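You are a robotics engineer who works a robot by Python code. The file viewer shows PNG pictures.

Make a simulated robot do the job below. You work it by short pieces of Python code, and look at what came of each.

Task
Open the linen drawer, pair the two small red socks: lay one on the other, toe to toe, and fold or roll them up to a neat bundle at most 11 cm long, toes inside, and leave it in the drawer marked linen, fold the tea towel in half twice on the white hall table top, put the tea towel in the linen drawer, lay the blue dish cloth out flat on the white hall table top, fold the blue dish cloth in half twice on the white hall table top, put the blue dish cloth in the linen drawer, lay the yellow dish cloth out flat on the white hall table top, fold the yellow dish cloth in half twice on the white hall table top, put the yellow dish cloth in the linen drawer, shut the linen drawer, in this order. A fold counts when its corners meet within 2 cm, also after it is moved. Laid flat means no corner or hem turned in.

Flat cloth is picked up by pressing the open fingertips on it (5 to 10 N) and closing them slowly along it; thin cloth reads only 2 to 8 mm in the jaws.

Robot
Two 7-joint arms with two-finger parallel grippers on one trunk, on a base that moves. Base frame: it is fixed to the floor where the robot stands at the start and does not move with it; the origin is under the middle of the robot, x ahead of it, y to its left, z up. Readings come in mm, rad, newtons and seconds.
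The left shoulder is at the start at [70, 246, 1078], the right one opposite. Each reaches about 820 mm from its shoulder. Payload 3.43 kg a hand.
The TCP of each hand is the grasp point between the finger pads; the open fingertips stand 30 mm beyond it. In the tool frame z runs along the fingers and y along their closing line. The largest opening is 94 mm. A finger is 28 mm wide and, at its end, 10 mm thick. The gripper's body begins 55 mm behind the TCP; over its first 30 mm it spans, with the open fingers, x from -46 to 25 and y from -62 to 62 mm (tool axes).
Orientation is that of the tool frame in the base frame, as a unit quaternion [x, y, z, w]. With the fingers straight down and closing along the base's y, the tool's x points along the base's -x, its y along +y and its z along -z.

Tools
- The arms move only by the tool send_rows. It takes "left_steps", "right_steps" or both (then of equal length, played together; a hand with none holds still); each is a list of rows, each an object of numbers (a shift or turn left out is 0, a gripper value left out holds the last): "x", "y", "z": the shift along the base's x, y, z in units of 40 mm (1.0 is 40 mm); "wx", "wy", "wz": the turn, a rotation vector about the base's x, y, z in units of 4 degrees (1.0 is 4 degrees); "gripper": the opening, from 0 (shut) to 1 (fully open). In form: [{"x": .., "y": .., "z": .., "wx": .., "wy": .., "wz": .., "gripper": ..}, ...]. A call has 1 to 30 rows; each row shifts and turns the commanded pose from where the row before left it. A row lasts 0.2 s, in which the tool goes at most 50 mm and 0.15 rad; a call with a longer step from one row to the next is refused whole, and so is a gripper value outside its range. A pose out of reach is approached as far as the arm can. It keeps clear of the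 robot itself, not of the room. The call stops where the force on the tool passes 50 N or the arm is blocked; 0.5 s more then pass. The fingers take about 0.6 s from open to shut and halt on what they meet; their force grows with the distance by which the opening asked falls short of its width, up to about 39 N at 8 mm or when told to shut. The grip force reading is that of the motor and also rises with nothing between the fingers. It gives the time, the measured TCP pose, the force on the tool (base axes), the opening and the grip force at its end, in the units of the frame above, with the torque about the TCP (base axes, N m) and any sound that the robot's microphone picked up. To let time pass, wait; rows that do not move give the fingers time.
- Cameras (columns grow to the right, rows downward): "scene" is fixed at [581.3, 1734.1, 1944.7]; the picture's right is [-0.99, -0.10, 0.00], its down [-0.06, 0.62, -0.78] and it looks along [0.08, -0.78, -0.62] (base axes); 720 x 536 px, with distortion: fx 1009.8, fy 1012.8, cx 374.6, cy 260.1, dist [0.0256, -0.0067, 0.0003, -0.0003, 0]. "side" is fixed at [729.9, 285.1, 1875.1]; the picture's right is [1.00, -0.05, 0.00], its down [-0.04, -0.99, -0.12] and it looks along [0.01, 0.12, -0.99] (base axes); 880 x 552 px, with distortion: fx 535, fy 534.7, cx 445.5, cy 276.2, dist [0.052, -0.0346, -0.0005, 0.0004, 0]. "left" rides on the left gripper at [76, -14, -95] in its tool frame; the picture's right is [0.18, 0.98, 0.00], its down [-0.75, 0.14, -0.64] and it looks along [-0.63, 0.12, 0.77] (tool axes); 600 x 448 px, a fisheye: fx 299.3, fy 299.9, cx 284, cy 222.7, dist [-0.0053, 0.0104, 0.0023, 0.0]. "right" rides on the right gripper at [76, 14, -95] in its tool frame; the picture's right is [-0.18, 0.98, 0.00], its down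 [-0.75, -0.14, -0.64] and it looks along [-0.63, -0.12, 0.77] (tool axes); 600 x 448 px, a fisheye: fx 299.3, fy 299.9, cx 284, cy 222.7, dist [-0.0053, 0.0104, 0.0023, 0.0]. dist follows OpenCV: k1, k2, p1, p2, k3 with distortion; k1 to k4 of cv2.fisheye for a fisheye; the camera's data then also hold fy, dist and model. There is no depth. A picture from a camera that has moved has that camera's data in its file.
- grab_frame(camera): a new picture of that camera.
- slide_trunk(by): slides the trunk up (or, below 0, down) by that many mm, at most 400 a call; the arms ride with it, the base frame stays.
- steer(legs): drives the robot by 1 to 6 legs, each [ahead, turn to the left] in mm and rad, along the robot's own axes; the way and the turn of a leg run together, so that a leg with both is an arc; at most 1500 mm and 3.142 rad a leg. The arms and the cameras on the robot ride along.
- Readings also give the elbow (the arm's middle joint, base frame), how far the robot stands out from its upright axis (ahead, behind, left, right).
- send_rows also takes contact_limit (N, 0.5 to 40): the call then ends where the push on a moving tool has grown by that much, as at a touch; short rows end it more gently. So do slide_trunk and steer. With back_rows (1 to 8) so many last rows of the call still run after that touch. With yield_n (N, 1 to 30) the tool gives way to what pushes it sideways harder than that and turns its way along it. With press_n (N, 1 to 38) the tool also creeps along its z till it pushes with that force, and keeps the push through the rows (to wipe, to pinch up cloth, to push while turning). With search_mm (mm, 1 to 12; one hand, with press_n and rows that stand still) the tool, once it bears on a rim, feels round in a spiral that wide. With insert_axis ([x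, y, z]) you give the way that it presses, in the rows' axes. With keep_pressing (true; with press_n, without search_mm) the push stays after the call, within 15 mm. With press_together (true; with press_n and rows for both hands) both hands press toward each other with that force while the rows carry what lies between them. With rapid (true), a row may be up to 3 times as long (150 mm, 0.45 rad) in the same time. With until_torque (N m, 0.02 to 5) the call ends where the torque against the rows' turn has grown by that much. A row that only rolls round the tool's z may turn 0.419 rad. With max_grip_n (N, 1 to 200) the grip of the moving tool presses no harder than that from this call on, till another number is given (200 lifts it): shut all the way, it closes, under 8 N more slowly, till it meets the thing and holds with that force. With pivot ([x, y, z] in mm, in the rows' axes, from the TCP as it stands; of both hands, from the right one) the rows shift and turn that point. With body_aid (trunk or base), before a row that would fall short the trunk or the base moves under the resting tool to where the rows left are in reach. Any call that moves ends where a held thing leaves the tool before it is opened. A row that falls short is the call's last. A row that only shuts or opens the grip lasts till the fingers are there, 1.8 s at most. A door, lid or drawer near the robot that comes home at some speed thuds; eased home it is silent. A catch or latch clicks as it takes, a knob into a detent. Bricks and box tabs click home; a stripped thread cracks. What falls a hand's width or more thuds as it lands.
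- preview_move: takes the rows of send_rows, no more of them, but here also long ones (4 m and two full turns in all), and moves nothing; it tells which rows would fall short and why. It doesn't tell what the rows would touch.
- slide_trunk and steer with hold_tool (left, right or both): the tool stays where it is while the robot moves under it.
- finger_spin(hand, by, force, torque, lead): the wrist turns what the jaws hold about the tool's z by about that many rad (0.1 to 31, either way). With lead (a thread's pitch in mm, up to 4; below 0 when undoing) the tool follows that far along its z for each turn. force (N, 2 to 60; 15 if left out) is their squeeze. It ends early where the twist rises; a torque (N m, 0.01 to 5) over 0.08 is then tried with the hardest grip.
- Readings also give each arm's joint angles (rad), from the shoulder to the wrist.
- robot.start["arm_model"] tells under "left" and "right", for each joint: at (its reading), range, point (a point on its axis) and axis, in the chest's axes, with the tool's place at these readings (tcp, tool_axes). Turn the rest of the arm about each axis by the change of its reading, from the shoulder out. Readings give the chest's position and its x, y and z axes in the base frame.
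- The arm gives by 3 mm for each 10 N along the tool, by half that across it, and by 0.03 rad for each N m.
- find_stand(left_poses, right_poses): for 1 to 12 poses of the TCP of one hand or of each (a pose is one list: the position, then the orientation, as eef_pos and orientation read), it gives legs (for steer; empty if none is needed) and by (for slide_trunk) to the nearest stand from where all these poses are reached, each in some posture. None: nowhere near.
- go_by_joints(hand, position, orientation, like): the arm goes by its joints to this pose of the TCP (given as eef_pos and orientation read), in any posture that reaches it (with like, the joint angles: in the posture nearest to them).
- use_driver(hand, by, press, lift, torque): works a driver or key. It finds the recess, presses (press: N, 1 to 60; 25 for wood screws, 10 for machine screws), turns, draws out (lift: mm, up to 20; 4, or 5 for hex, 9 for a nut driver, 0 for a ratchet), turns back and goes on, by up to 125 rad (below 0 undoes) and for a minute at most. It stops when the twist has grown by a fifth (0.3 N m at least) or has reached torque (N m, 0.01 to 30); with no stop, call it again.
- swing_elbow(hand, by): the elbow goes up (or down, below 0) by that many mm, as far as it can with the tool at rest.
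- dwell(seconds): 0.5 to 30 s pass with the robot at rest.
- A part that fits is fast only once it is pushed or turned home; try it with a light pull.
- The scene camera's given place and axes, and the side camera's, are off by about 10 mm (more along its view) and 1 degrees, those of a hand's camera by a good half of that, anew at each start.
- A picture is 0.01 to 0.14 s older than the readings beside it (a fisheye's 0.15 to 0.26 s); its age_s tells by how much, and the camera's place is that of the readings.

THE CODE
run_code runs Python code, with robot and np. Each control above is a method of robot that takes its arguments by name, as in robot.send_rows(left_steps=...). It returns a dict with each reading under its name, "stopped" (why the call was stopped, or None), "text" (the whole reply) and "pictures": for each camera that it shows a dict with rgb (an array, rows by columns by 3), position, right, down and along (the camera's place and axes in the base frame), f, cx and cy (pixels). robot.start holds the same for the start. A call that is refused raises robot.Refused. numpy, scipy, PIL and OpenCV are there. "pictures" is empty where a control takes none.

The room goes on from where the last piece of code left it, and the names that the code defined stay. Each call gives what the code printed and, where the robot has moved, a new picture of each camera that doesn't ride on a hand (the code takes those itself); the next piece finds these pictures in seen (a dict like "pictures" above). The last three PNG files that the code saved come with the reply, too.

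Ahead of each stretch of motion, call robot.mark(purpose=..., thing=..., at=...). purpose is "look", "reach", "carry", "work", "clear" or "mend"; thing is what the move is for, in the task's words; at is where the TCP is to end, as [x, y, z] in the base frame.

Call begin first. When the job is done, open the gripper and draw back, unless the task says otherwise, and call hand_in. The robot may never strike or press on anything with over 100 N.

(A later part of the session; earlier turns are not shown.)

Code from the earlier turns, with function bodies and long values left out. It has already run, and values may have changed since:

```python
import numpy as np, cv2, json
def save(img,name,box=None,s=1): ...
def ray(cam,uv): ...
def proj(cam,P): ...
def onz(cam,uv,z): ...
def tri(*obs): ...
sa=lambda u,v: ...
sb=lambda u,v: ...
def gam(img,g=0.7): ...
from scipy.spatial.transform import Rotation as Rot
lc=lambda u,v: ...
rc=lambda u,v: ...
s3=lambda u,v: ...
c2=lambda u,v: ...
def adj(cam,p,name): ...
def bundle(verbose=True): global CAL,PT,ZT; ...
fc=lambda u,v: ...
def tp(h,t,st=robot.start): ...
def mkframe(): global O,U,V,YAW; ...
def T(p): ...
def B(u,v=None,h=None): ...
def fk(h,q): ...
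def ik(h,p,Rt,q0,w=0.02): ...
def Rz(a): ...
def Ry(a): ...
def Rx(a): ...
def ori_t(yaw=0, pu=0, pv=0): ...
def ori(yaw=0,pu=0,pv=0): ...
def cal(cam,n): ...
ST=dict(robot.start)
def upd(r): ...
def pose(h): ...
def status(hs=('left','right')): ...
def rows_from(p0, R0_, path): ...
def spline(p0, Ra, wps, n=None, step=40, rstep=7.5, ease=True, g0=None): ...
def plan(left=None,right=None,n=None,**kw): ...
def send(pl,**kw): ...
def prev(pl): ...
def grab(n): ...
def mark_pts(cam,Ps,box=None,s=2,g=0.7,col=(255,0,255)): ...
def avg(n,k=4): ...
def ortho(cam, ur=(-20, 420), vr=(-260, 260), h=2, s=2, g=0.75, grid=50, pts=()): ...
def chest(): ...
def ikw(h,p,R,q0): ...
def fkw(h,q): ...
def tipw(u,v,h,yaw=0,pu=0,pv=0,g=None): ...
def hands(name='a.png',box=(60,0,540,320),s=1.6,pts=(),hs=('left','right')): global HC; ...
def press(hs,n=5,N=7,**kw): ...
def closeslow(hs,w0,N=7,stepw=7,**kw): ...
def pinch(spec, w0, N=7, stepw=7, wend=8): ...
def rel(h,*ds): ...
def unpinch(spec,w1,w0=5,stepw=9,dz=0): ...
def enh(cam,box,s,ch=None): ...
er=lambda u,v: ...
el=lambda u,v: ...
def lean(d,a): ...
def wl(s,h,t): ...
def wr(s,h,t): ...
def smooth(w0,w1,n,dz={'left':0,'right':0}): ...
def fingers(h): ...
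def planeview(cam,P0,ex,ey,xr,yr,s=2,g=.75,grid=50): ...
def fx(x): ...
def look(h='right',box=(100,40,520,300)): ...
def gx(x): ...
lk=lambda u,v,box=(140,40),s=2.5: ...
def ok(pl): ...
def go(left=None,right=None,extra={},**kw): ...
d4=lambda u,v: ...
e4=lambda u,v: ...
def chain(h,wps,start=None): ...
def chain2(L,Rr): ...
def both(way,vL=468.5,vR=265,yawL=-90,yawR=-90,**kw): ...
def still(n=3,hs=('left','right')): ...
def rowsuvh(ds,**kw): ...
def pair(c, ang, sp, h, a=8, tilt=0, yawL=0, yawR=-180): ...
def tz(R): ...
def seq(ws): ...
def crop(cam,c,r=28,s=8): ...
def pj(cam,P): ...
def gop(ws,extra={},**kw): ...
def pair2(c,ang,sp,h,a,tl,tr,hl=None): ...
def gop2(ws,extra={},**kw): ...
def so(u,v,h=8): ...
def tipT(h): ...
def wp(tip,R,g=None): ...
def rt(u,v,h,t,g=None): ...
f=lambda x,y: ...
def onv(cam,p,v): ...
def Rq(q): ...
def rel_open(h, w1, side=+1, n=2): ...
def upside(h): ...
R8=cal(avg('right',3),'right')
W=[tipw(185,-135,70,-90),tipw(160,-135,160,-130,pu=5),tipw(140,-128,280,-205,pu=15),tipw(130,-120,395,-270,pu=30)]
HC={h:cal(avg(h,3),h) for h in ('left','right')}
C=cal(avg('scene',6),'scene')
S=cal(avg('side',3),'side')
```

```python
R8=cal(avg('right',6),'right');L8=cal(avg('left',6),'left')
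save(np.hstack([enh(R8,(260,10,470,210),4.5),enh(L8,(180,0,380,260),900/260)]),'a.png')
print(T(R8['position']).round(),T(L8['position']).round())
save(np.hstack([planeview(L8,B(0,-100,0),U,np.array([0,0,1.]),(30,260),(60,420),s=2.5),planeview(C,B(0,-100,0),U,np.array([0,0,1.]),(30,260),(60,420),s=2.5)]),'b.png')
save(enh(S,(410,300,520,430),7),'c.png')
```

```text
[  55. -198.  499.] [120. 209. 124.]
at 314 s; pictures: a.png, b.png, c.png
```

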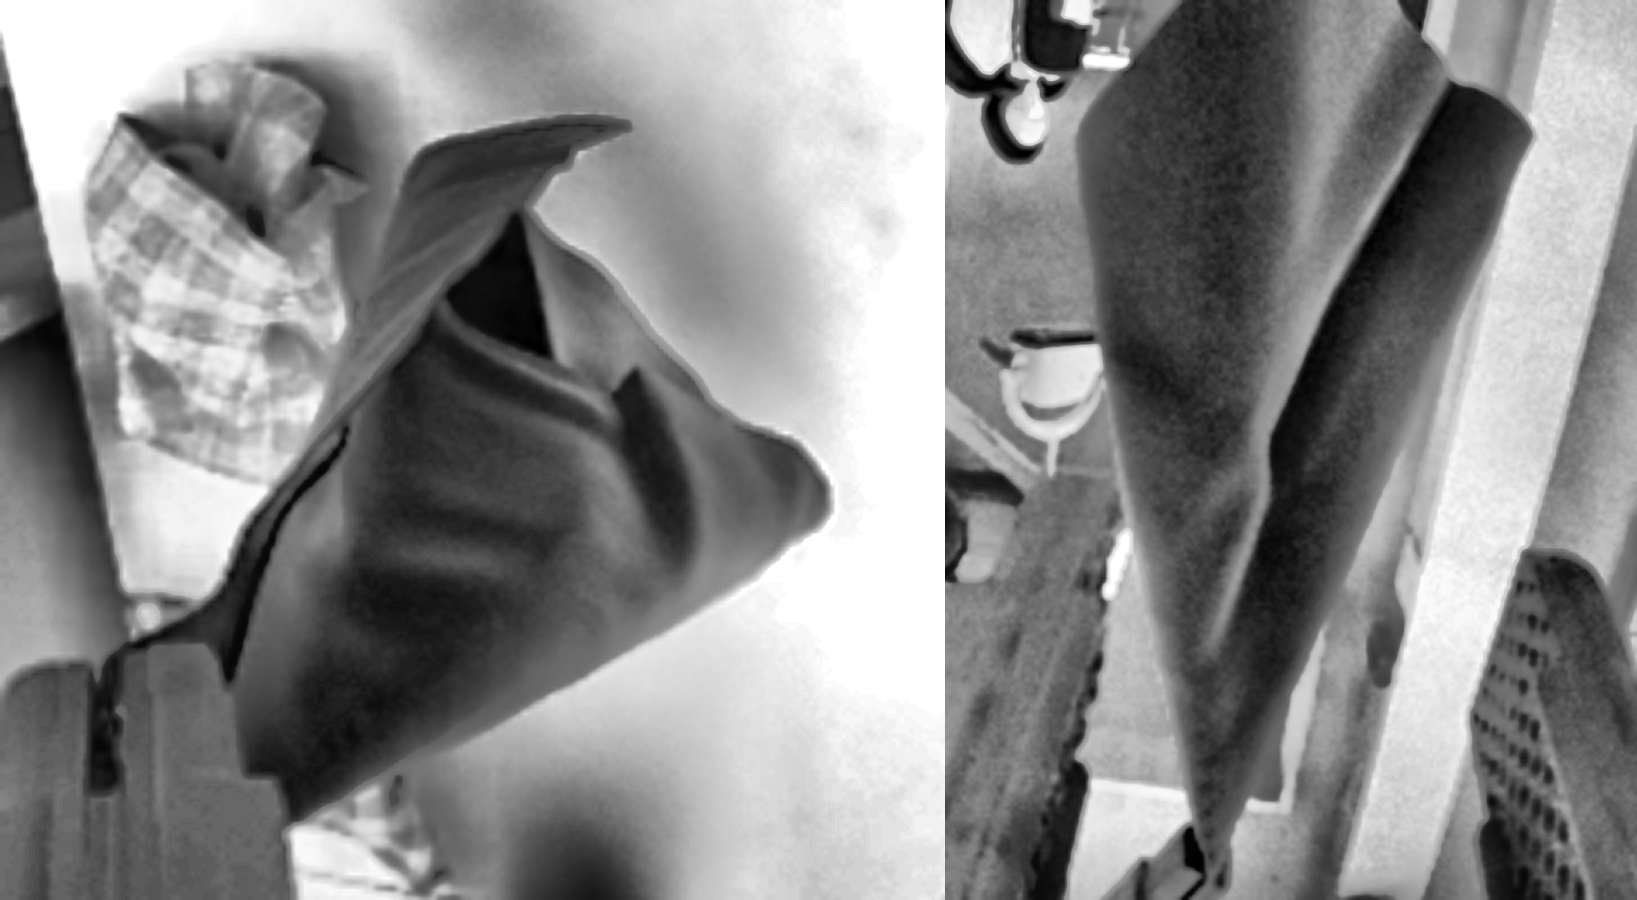

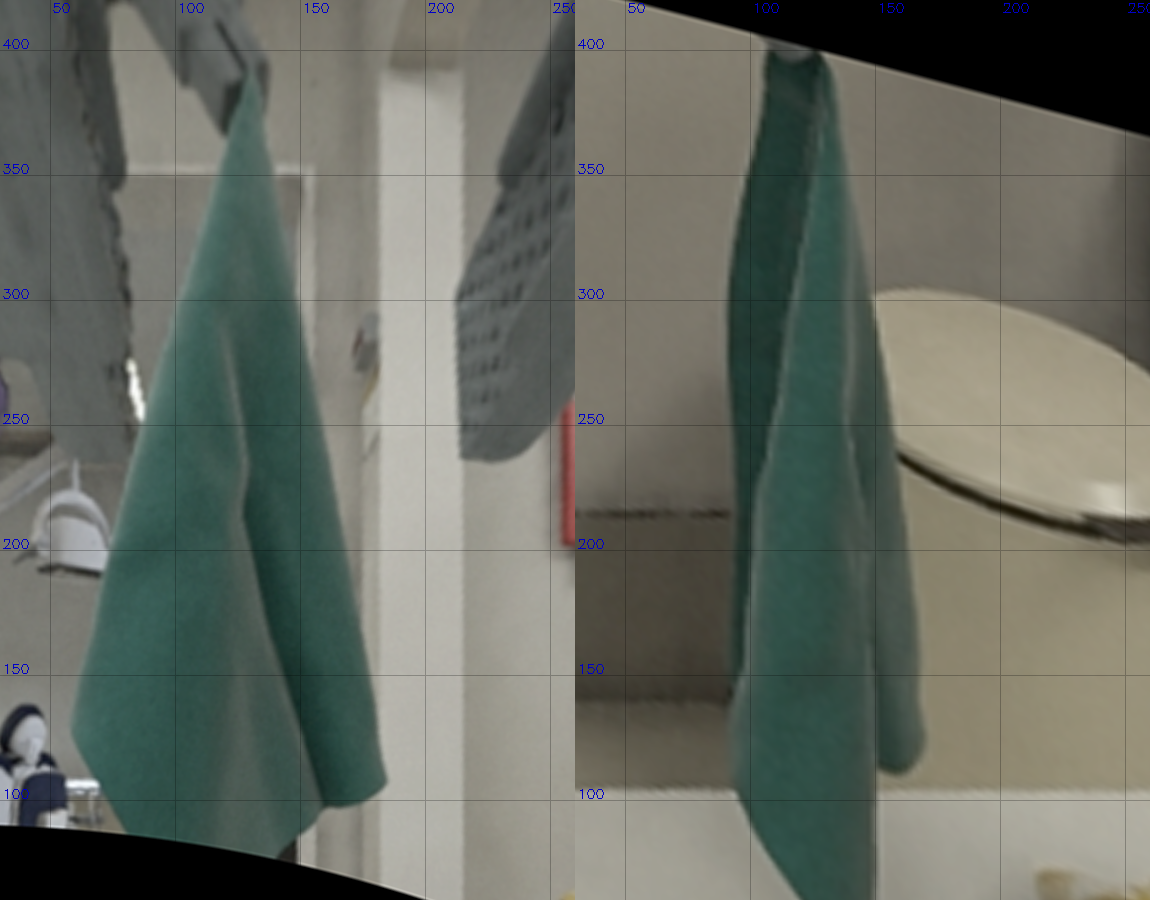

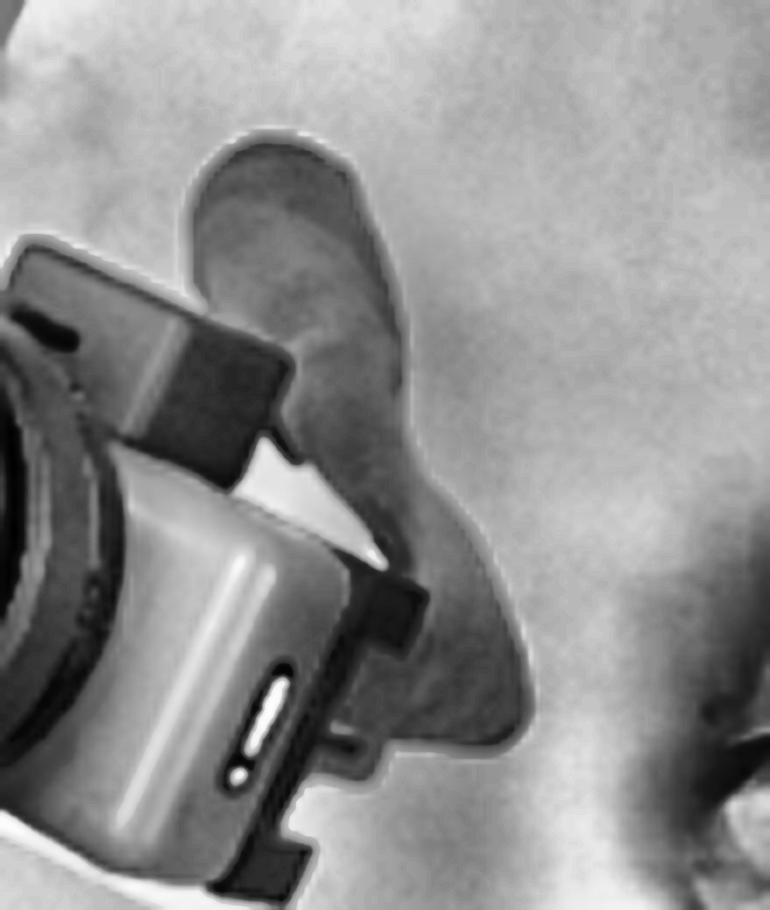

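```python
def atdist(cam,px,P0,d):
    o=cam['position'];r=ray(cam,px);b=(o-P0)@r;c=(o-P0)@(o-P0)-d*d;return T(o+r*(-b+np.sqrt(b*b-c))).round(1)
P0=B(130,-133,400);f2=lambda x,y:(260+x/4.5-.4,10+y/4.5-.4)
print('TR',[atdist(R8,f2(638,368),P0,d).tolist() for d in (210,222)])
print('TR line1',[atdist(R8,f2(615,400),P0,d).tolist() for d in (210,222)])
print('edge',atdist(R8,f2(695,530),P0,180),atdist(R8,f2(620,435),P0,225),atdist(R8,f2(445,300),P0,235))
print('LL',atdist(R8,f2(632,125),P0,295),'LR',atdist(R8,f2(525,207),P0,372))
save(crop(R8,(385,100),50,10),'a.png')
g=R8['rgb'][20:200,280:460].astype(float);g=np.clip((g-20)/130,0,1)**.8*255;save(g.astype(np.uint8),'b.png',s=6)
```

```text
TR [[111.5, -105.9, 192.6], [113.7, -102.3, 180.7]]
TR line1 [[117.1, -97.8, 193.4], [119.5, -94.0, 181.7]]
edge [ 92.5 -83.  231.2] [118.7 -84.5 180.6] [ 165.3 -114.3  168.4]
LL [ 125.5 -152.8  105.7] LR [ 178.2 -114.7   31.6]
at 314 s; pictures: a.png, b.png
```

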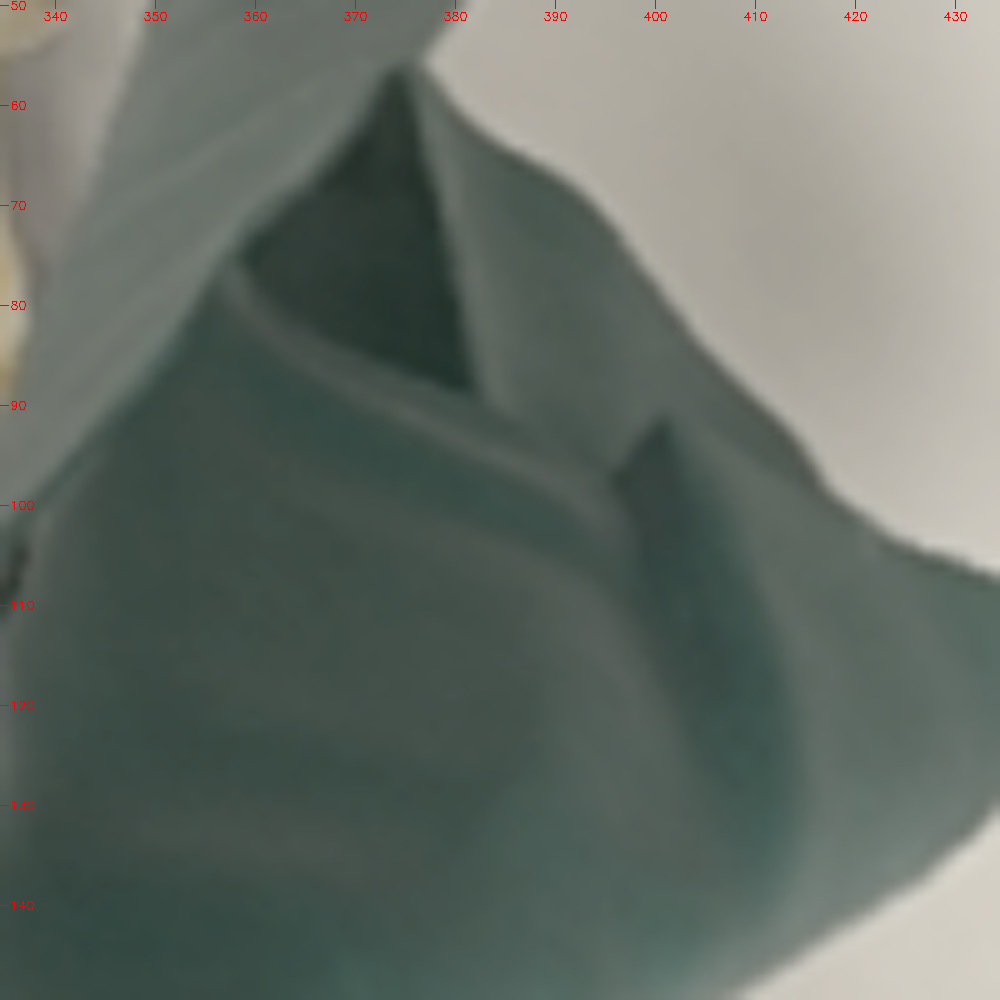

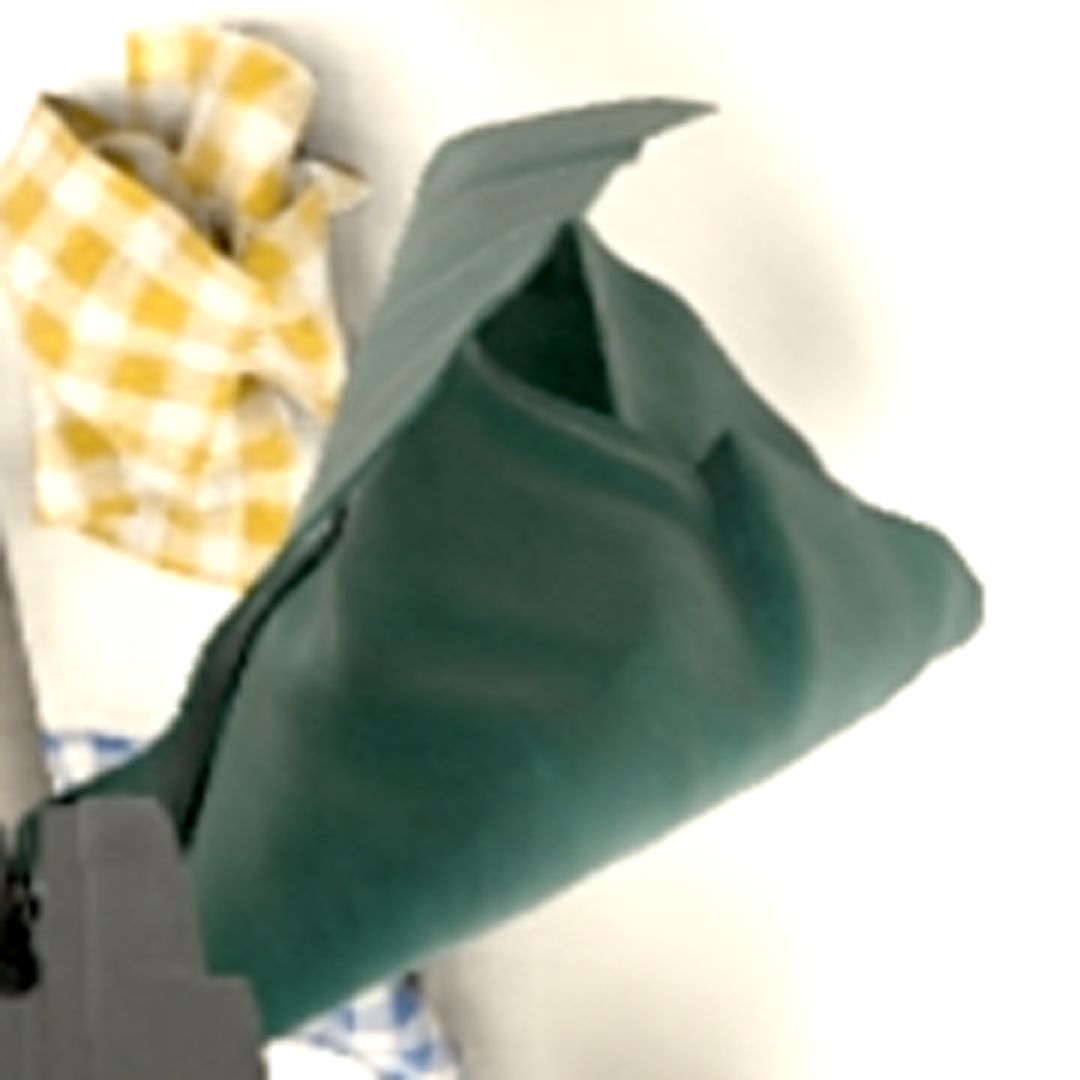

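```python
for pu,pv,v in [(0,-60,-170),(-10,-60,-170),(0,-75,-190),(10,-70,-190)]:
    print(pu,pv,chain('right',[tipw(130,(v-120)/2,398,-270,(30+pu)/2,pv/2),tipw(125,v,398,-270,pu,pv)])[:250])
```

```text
0 -60 every row is in reach
-10 -60 every row is in reach
0 -75 every row is in reach
10 -70 every row is in reach
at 314 s; pictures: scene, side
```

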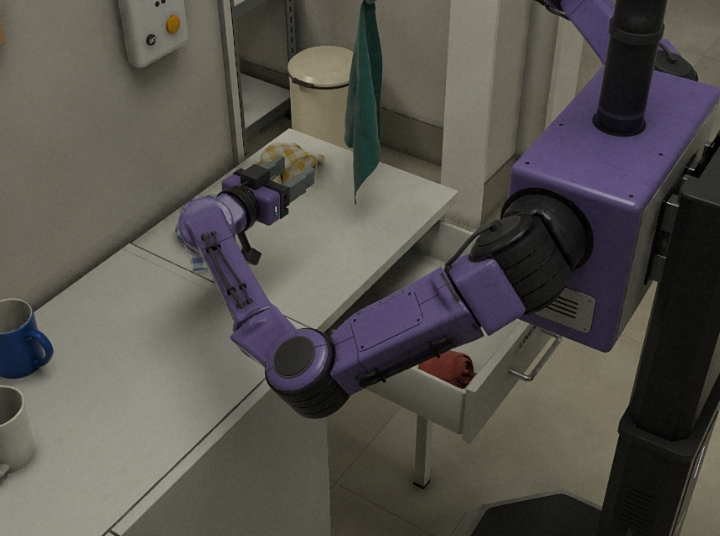

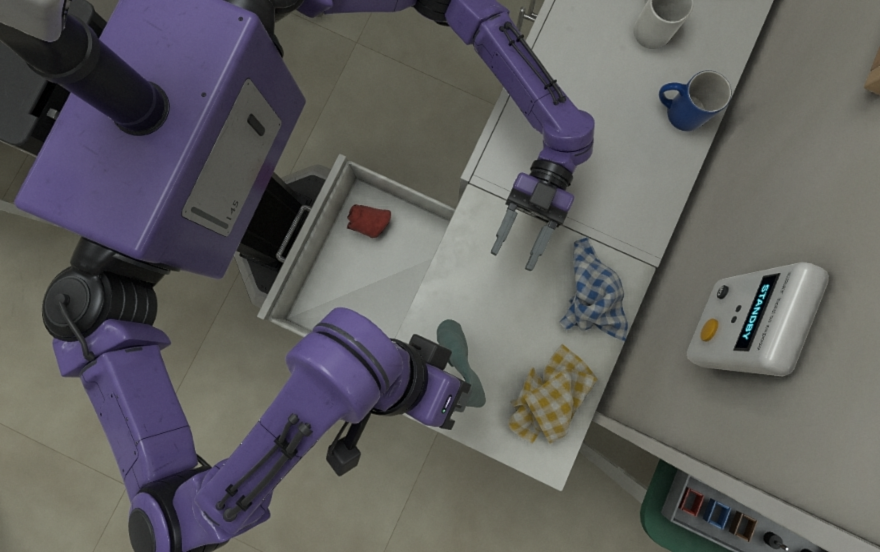

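```python
go(right=[tipw(130,-135,402,-270,12,-35),tipw(125,-150,405,-270,-5,-70)],rstep=8)
upd(robot.dwell(seconds=.8))
status(['right'])
HC={h:cal(avg(h,3),h) for h in ('left','right')};C=cal(avg('scene',6),'scene');S=cal(avg('side',3),'side')
save(np.hstack([mark_pts(HC[h],[],(0,0,600,448),1.4) for h in HC]),'a.png')
save(np.hstack([planeview(HC['left'],B(0,-140,0),U,np.array([0,0,1.]),(30,260),(60,420),s=2.5),planeview(C,B(0,-140,0),U,np.array([0,0,1.]),(30,260),(60,420),s=2.5)]),'b.png')
```

```text
right tcp [ 127.  -121.8  415.7] tip [ 125.1 -149.9  405.4] z [-0.06 -0.94 -0.34] x [ 0.04 -0.35  0.94] F [-1.  -3.5  4.5] w 1.4 g 39.1 q [ 2.47 -0.28  0.43  1.08  0.79  2.81  0.73]
t 317.5 stopped None chest [-413.   28.  327.]
at 321 s; pictures: scene, side, a.png, b.png
```

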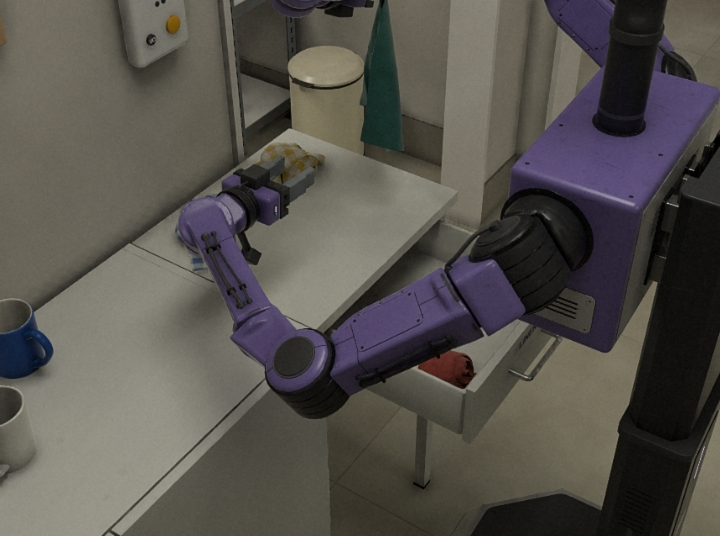

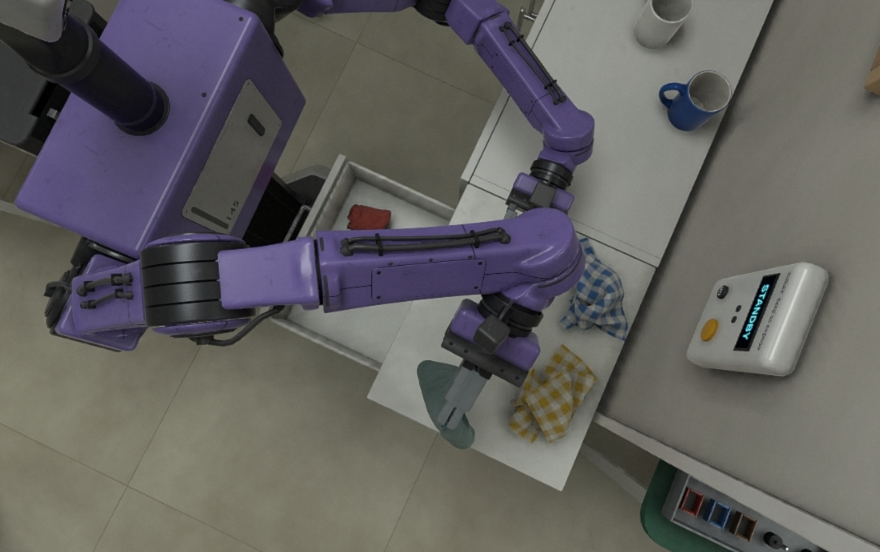

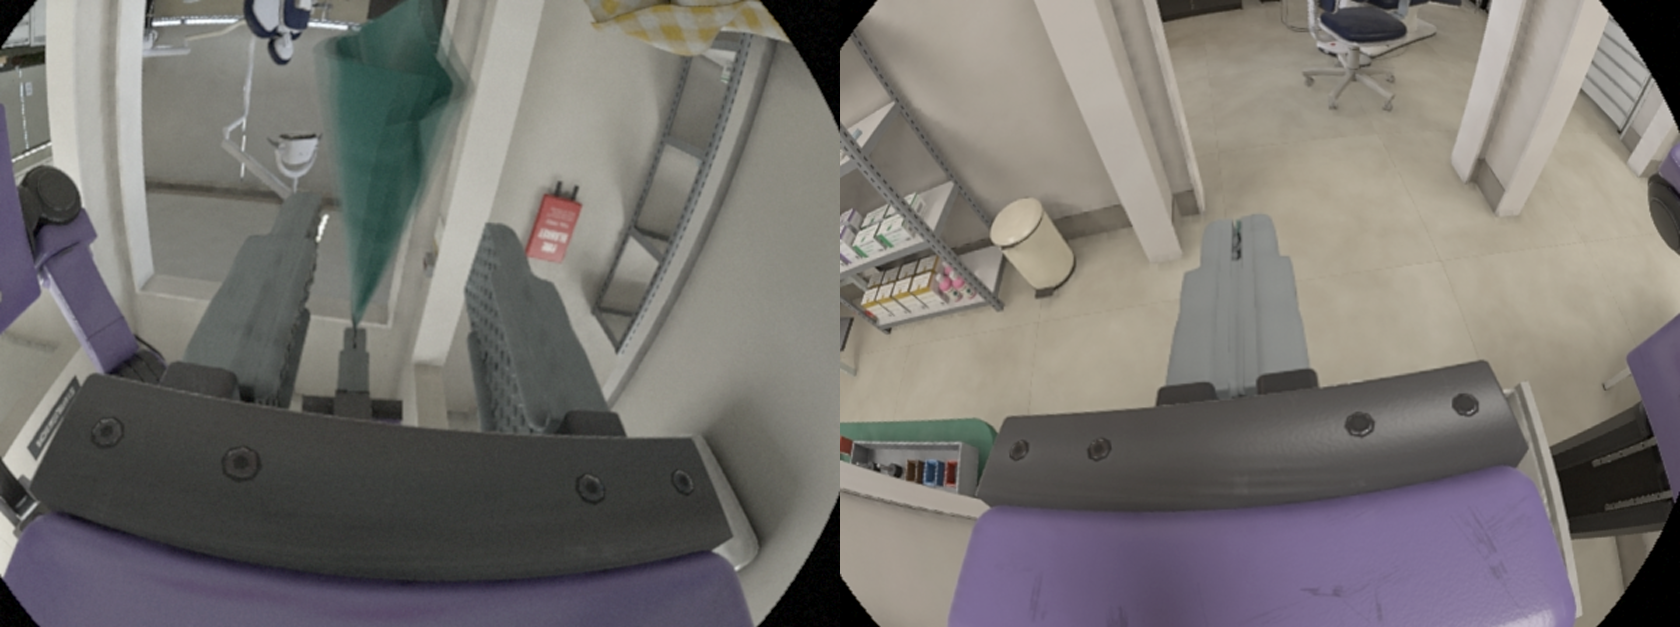

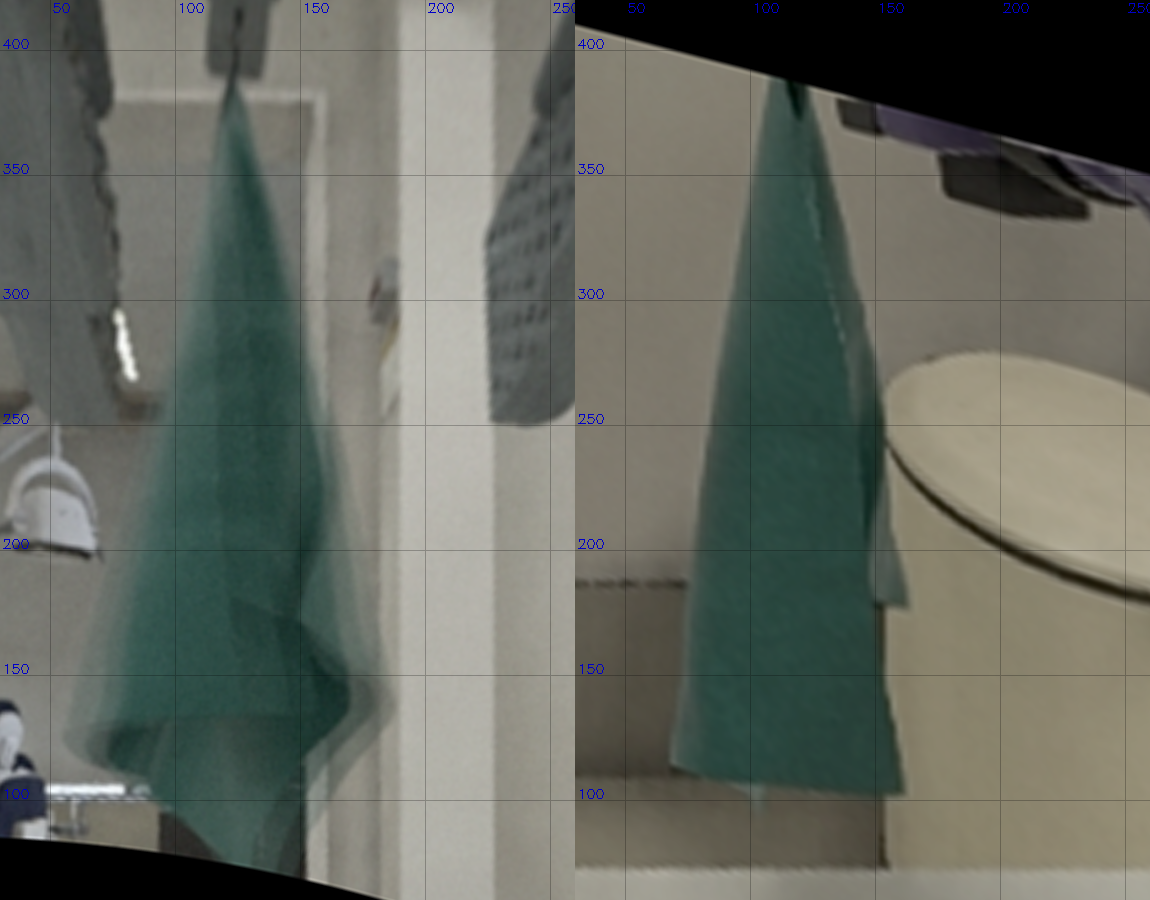

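```python
a=grab('left');b=grab('left');print(np.abs(a['rgb'].astype(float)-b['rgb']).mean(),a['age_s'])
L8=cal(avg('left',4),'left');C=cal(avg('scene',4),'scene');S=cal(avg('side',3),'side')
save(np.hstack([enh(L8,(200,0,360,240),4)[::-1,::-1],enh(C,(320,0,440,180),960/180)]),'a.png')
save(enh(S,(390,340,510,470),7),'c.png')
print(upd(robot.dwell(seconds=.5))['time'])
```

```text
2.347173859126984 0.188
321.4
at 322 s; pictures: scene, side, a.png, c.png
```

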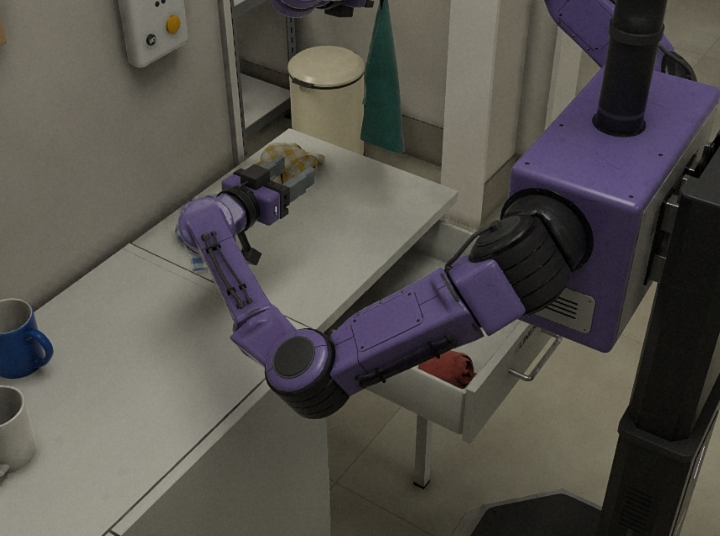

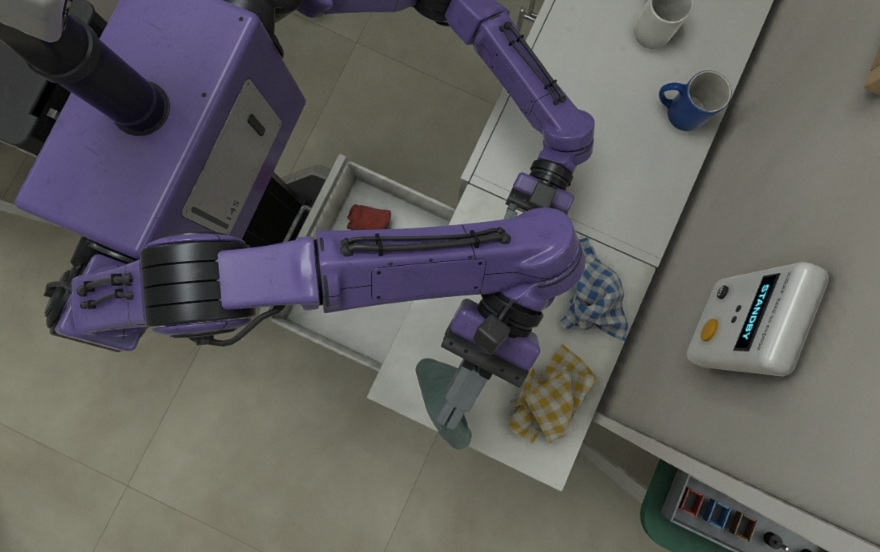

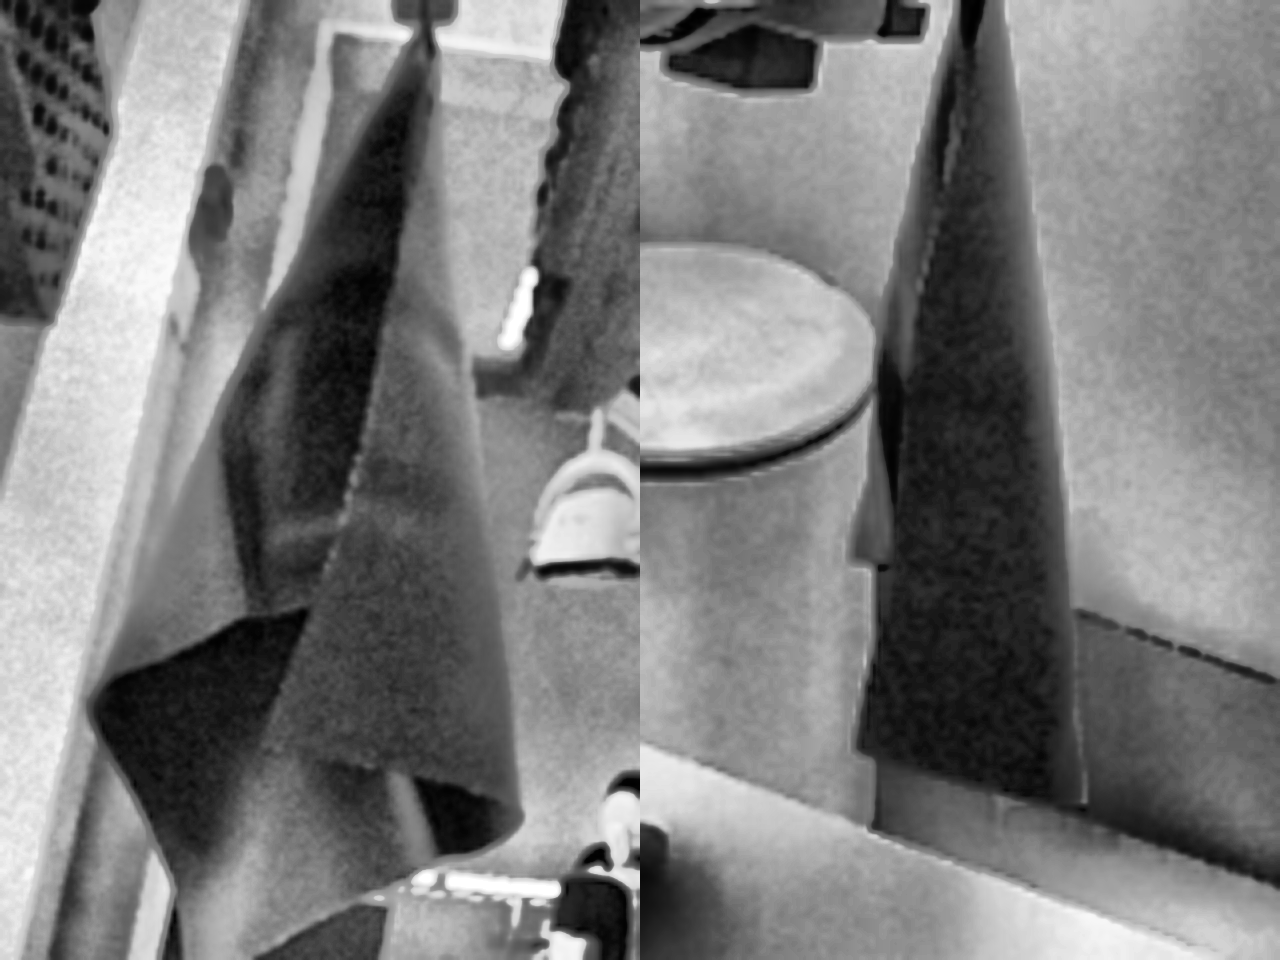

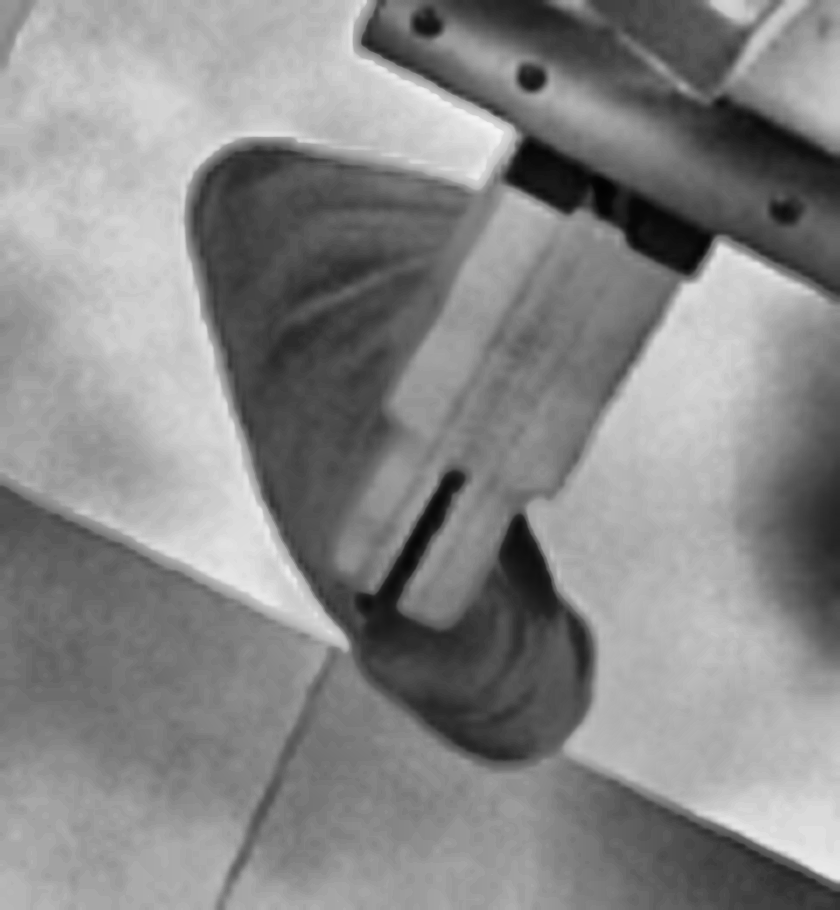

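```python
TB=np.array([U,V,[0,0,1.]]).T
def Rax(z,x):
    z=np.array(z,float);z/=np.linalg.norm(z);x=np.array(x,float);x-=z*(x@z);x/=np.linalg.norm(x)
    return TB@np.array([x,np.cross(z,x),z]).T
def hz(az,el=0,roll=0):
    # fingers along azimuth az (0=+u, 90=+v), el degrees below level; camera up at roll 0, roll about the fingers
    a,e=np.radians([az,el]);z=np.array([np.cos(a)*np.cos(e),np.sin(a)*np.cos(e),-np.sin(e)])
    R=Rax(z,(0,0,1) if el<89 else (np.cos(a),np.sin(a),0));return R@Rz(roll)
print(np.round(TB.T@pose('right')[1],2),np.round(TB.T@hz(90,0,90),2),np.round(TB.T@hz(90,0,-90),2),sep='\n')
def track(h,wps,q=None,n=12):
    p,R=pose(h);q=np.array(ST[h+'_joint angles']) if q is None else q;out=[]
    for w in wps:
        for t in np.arange(1,n+1)/n:
            Ri=Rot.from_rotvec(t*Rot.from_matrix(w[1]@R.T).as_rotvec()).as_matrix()@R
            res=ikw(h,p+(w[0]-p)*t,Ri,q);q=res[0] if isinstance(res,tuple) else res
        p,R=w[0],w[1];print(np.round(q,2),res[1:] if isinstance(res,tuple) else '')
for el in (20,35):
  for rl in (-45,-85):
    Wr=[wp((130,-140,400),hz(-45,20)),wp((130,-130,400),hz(0,20)),wp((110,-190,370),hz(45,el)),wp((50,-238,310),hz(85,el)),wp((-30,-238,225),hz(85,el)),wp((150,-238,125),hz(85,el)),wp((100,-238,70),hz(85,el,rl/2)),wp((45,-238,18),hz(88,el/2,rl))]
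    print(el,rl,chain('right',Wr)[:300])
```

```text
[[ 0.04 -1.   -0.06]
 [-0.35  0.04 -0.94]
 [ 0.94  0.06 -0.34]]
[[ 1.  0.  0.]
 [-0. -0.  1.]
 [ 0. -1.  0.]]
[[-1.  0.  0.]
 [ 0. -0.  1.]
 [ 0.  1.  0.]]
20 -45 right hand would fall short: row 8 (row 8: joint 3, 7 at its end (1 is at the shoulder); short by 21.0 mm and 0.122 rad; another posture of the arm reaches the last pose; with body_aid the robot looks for a place from which the rows are in reach)
20 -85 right hand would fall short: row 8 (row 8: joint 3, 7 at its end (1 is at the shoulder); short by 66.0 mm and 0.663 rad; another posture of the arm reaches the last pose; with body_aid the robot looks for a place from which the rows are in reach)
35 -45 right hand would fall short: row 8 (row 8: joint 7 at its end (1 is at the shoulder); short by 27.0 mm and 0.157 rad; another posture of the arm reaches the last pose; with body_aid the robot looks for a place from which the rows are in reach)
35 -85 right hand would fall short: row 8 (row 8: joint 7 at its end (1 is at the shoulder); short by 58.0 mm and 0.576 rad; another posture of the arm reaches the last pose; with body_aid the robot looks for a place from which the rows are in reach)
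at 323 s; pictures: scene, side
```

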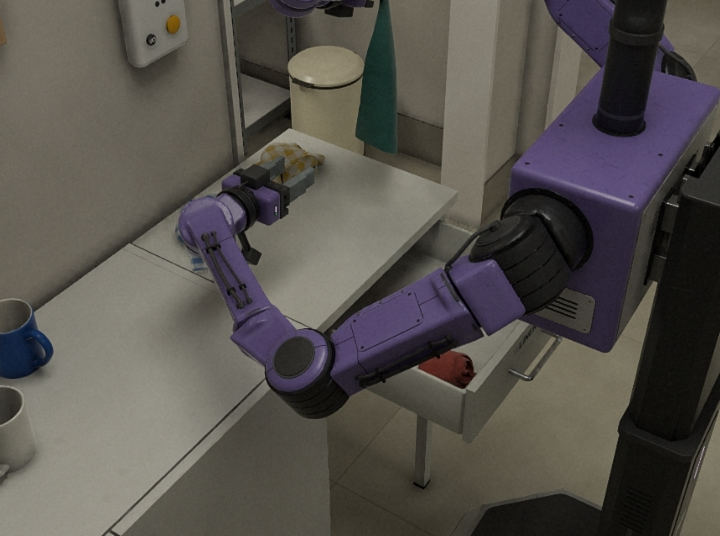

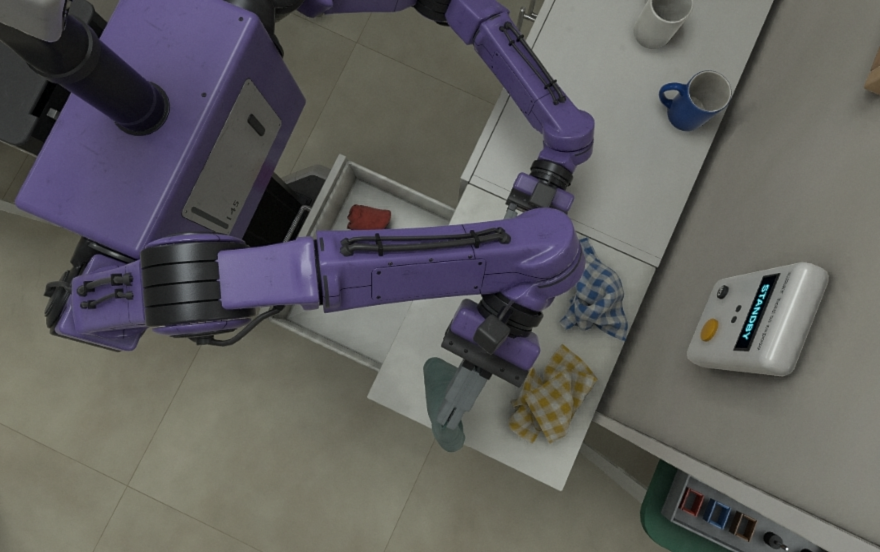

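```python
ideal=hz(90,0,-90)
for az,el,rl in [(70,15,-45),(60,15,-60),(50,15,-60),(45,15,-75),(60,10,-45),(88,10,-35),(40,10,-85),(60,0,-70)]:
    Wr=[wp((130,-140,400),hz(-45,20)),wp((130,-130,400),hz(0,20)),wp((110,-190,370),hz(az/2,20)),wp((50,-238,310),hz(az,20)),wp((-30,-238,225),hz(az,20)),wp((150,-238,125),hz(az,20)),wp((100,-238,70),hz(az,el,rl/2)),wp((60,-238,18),hz(az,el,rl))]
    R_=hz(az,el,rl);print(az,el,rl,'dev',np.degrees(Rot.from_matrix(R_@ideal.T).magnitude()).round(),'plane',np.degrees(np.arccos(abs(R_[2,1]))).round(),chain('right',Wr)[:150])
track('right',Wr,n=8)
```

```text
70 15 -45 dev 53.0 plane 47.0 right hand would fall short: row 8 (row 8: joint 5, 7 at its end (1 is at the shoulder); short by 29.0 mm and 0.175 rad; another posture of the arm re
60 15 -60 dev 47.0 plane 33.0 right hand would fall short: row 6, 7 (row 6: joint 1 at its end (1 is at the shoulder); short by 34.0 mm and 0.0 rad; another posture of the arm reac
50 15 -60 dev 55.0 plane 33.0 right hand would fall short: row 6 (row 6: joint 1 at its end (1 is at the shoulder); short by 8.0 mm and 0.0 rad; another posture of the arm reaches 
45 15 -75 dev 51.0 plane 21.0 right hand would fall short: row 5 (row 5: joint 4 at its end (1 is at the shoulder); short by 43.0 mm and 0.0 rad; another posture of the arm reaches
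60 10 -45 dev 57.0 plane 46.0 right hand would fall short: row 6, 7 (row 6: joint 1 at its end (1 is at the shoulder); short by 34.0 mm and 0.0 rad; another posture of the arm reac
88 10 -35 dev 56.0 plane 56.0 every row is in reach
40 10 -85 dev 52.0 plane 11.0 right hand would fall short: row 5, 6, 8 (row 5: joint 4 at its end (1 is at the shoulder); short by 76.0 mm and 0.0 rad; another posture of the arm r
60 0 -70 dev 36.0 plane 20.0 right hand would fall short: row 6, 7, 8 (row 6: joint 1 at its end (1 is at the shoulder); short by 34.0 mm and 0.0 rad; another posture of the arm r
[2.6  0.32 0.96 1.89 0.59 2.19 1.23] (np.float64(9.346755610188592e-06),)
[2.22 1.03 1.43 2.31 0.42 1.63 0.9 ] (np.float64(1.9148106539401054e-05),)
[2.06 1.6  1.5  2.34 1.22 0.84 0.22] (np.float64(1.812331276234311e-05),)
[ 2.12  1.85  1.28  2.15  2.13  1.08 -1.16] (np.float64(1.1161855230853623e-05),)
[ 2.01  2.23  1.18  2.39  2.05  1.12 -1.38] (np.float64(3.7481370117173064e-05),)
[ 1.8   1.42  0.96  1.74  2.84  0.76 -1.95] (np.float64(6.344661376312446e-05),)
[ 0.08  1.27  2.57  1.62  2.86  1.03 -3.  ] (np.float64(1.1705675626405696),)
[ 0.08  1.29  2.57  1.76  2.49  0.75 -3.  ] (np.float64(9.187350724330386),)
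at 323 s; pictures: scene, side
```

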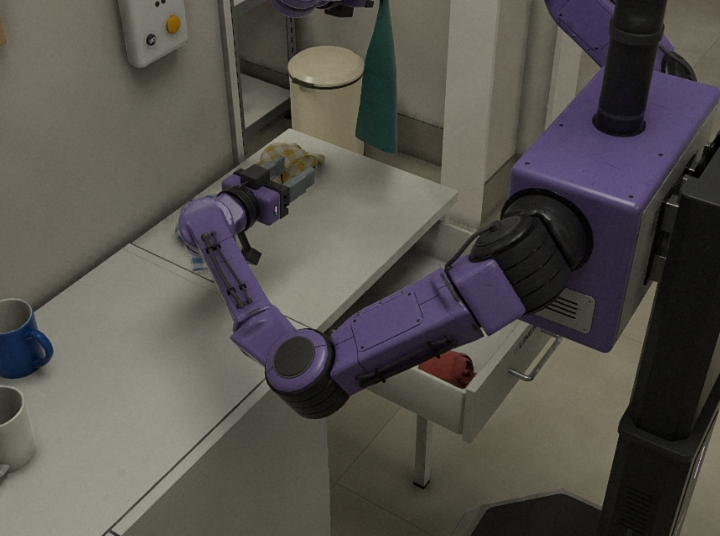

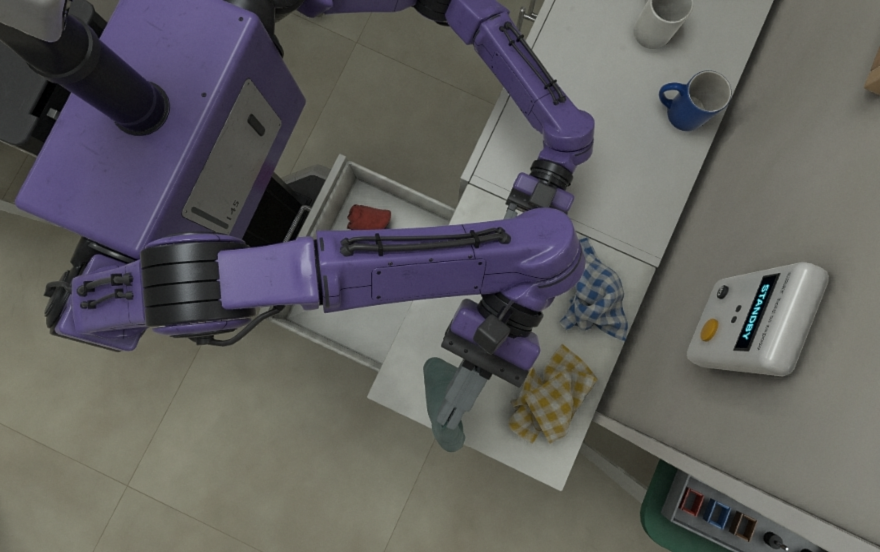

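```python
robot.mark(purpose='mend',thing='tea towel',at=list(map(float,B(100,-120,385))))
go(right=[wp((128,-138,396),hz(-45,20)),wp((130,-120,378),hz(0,20))],rstep=6)
upd(robot.dwell(seconds=1.5))
status(['right'])
L8=cal(grab('left'),'left');C=cal(grab('scene'),'scene');S=cal(grab('side'),'side')
save(np.hstack([enh(L8,(200,0,360,240),4)[::-1,::-1],enh(C,(300,0,440,230),960/230)]),'a.png')
```

```text
right tcp [ 101.6 -119.6  388.2] tip [ 129.9 -119.5  378. ] z [ 0.94  0.   -0.34] x [ 0.34 -0.    0.94] F [ 0.4 -2.9  3.9] w 1.4 g 38.5 q [2.45 0.96 1.14 2.34 0.46 1.5  1.12]
t 328.6 stopped None chest [-413.   28.  328.]
at 329 s; pictures: scene, side, a.png
```

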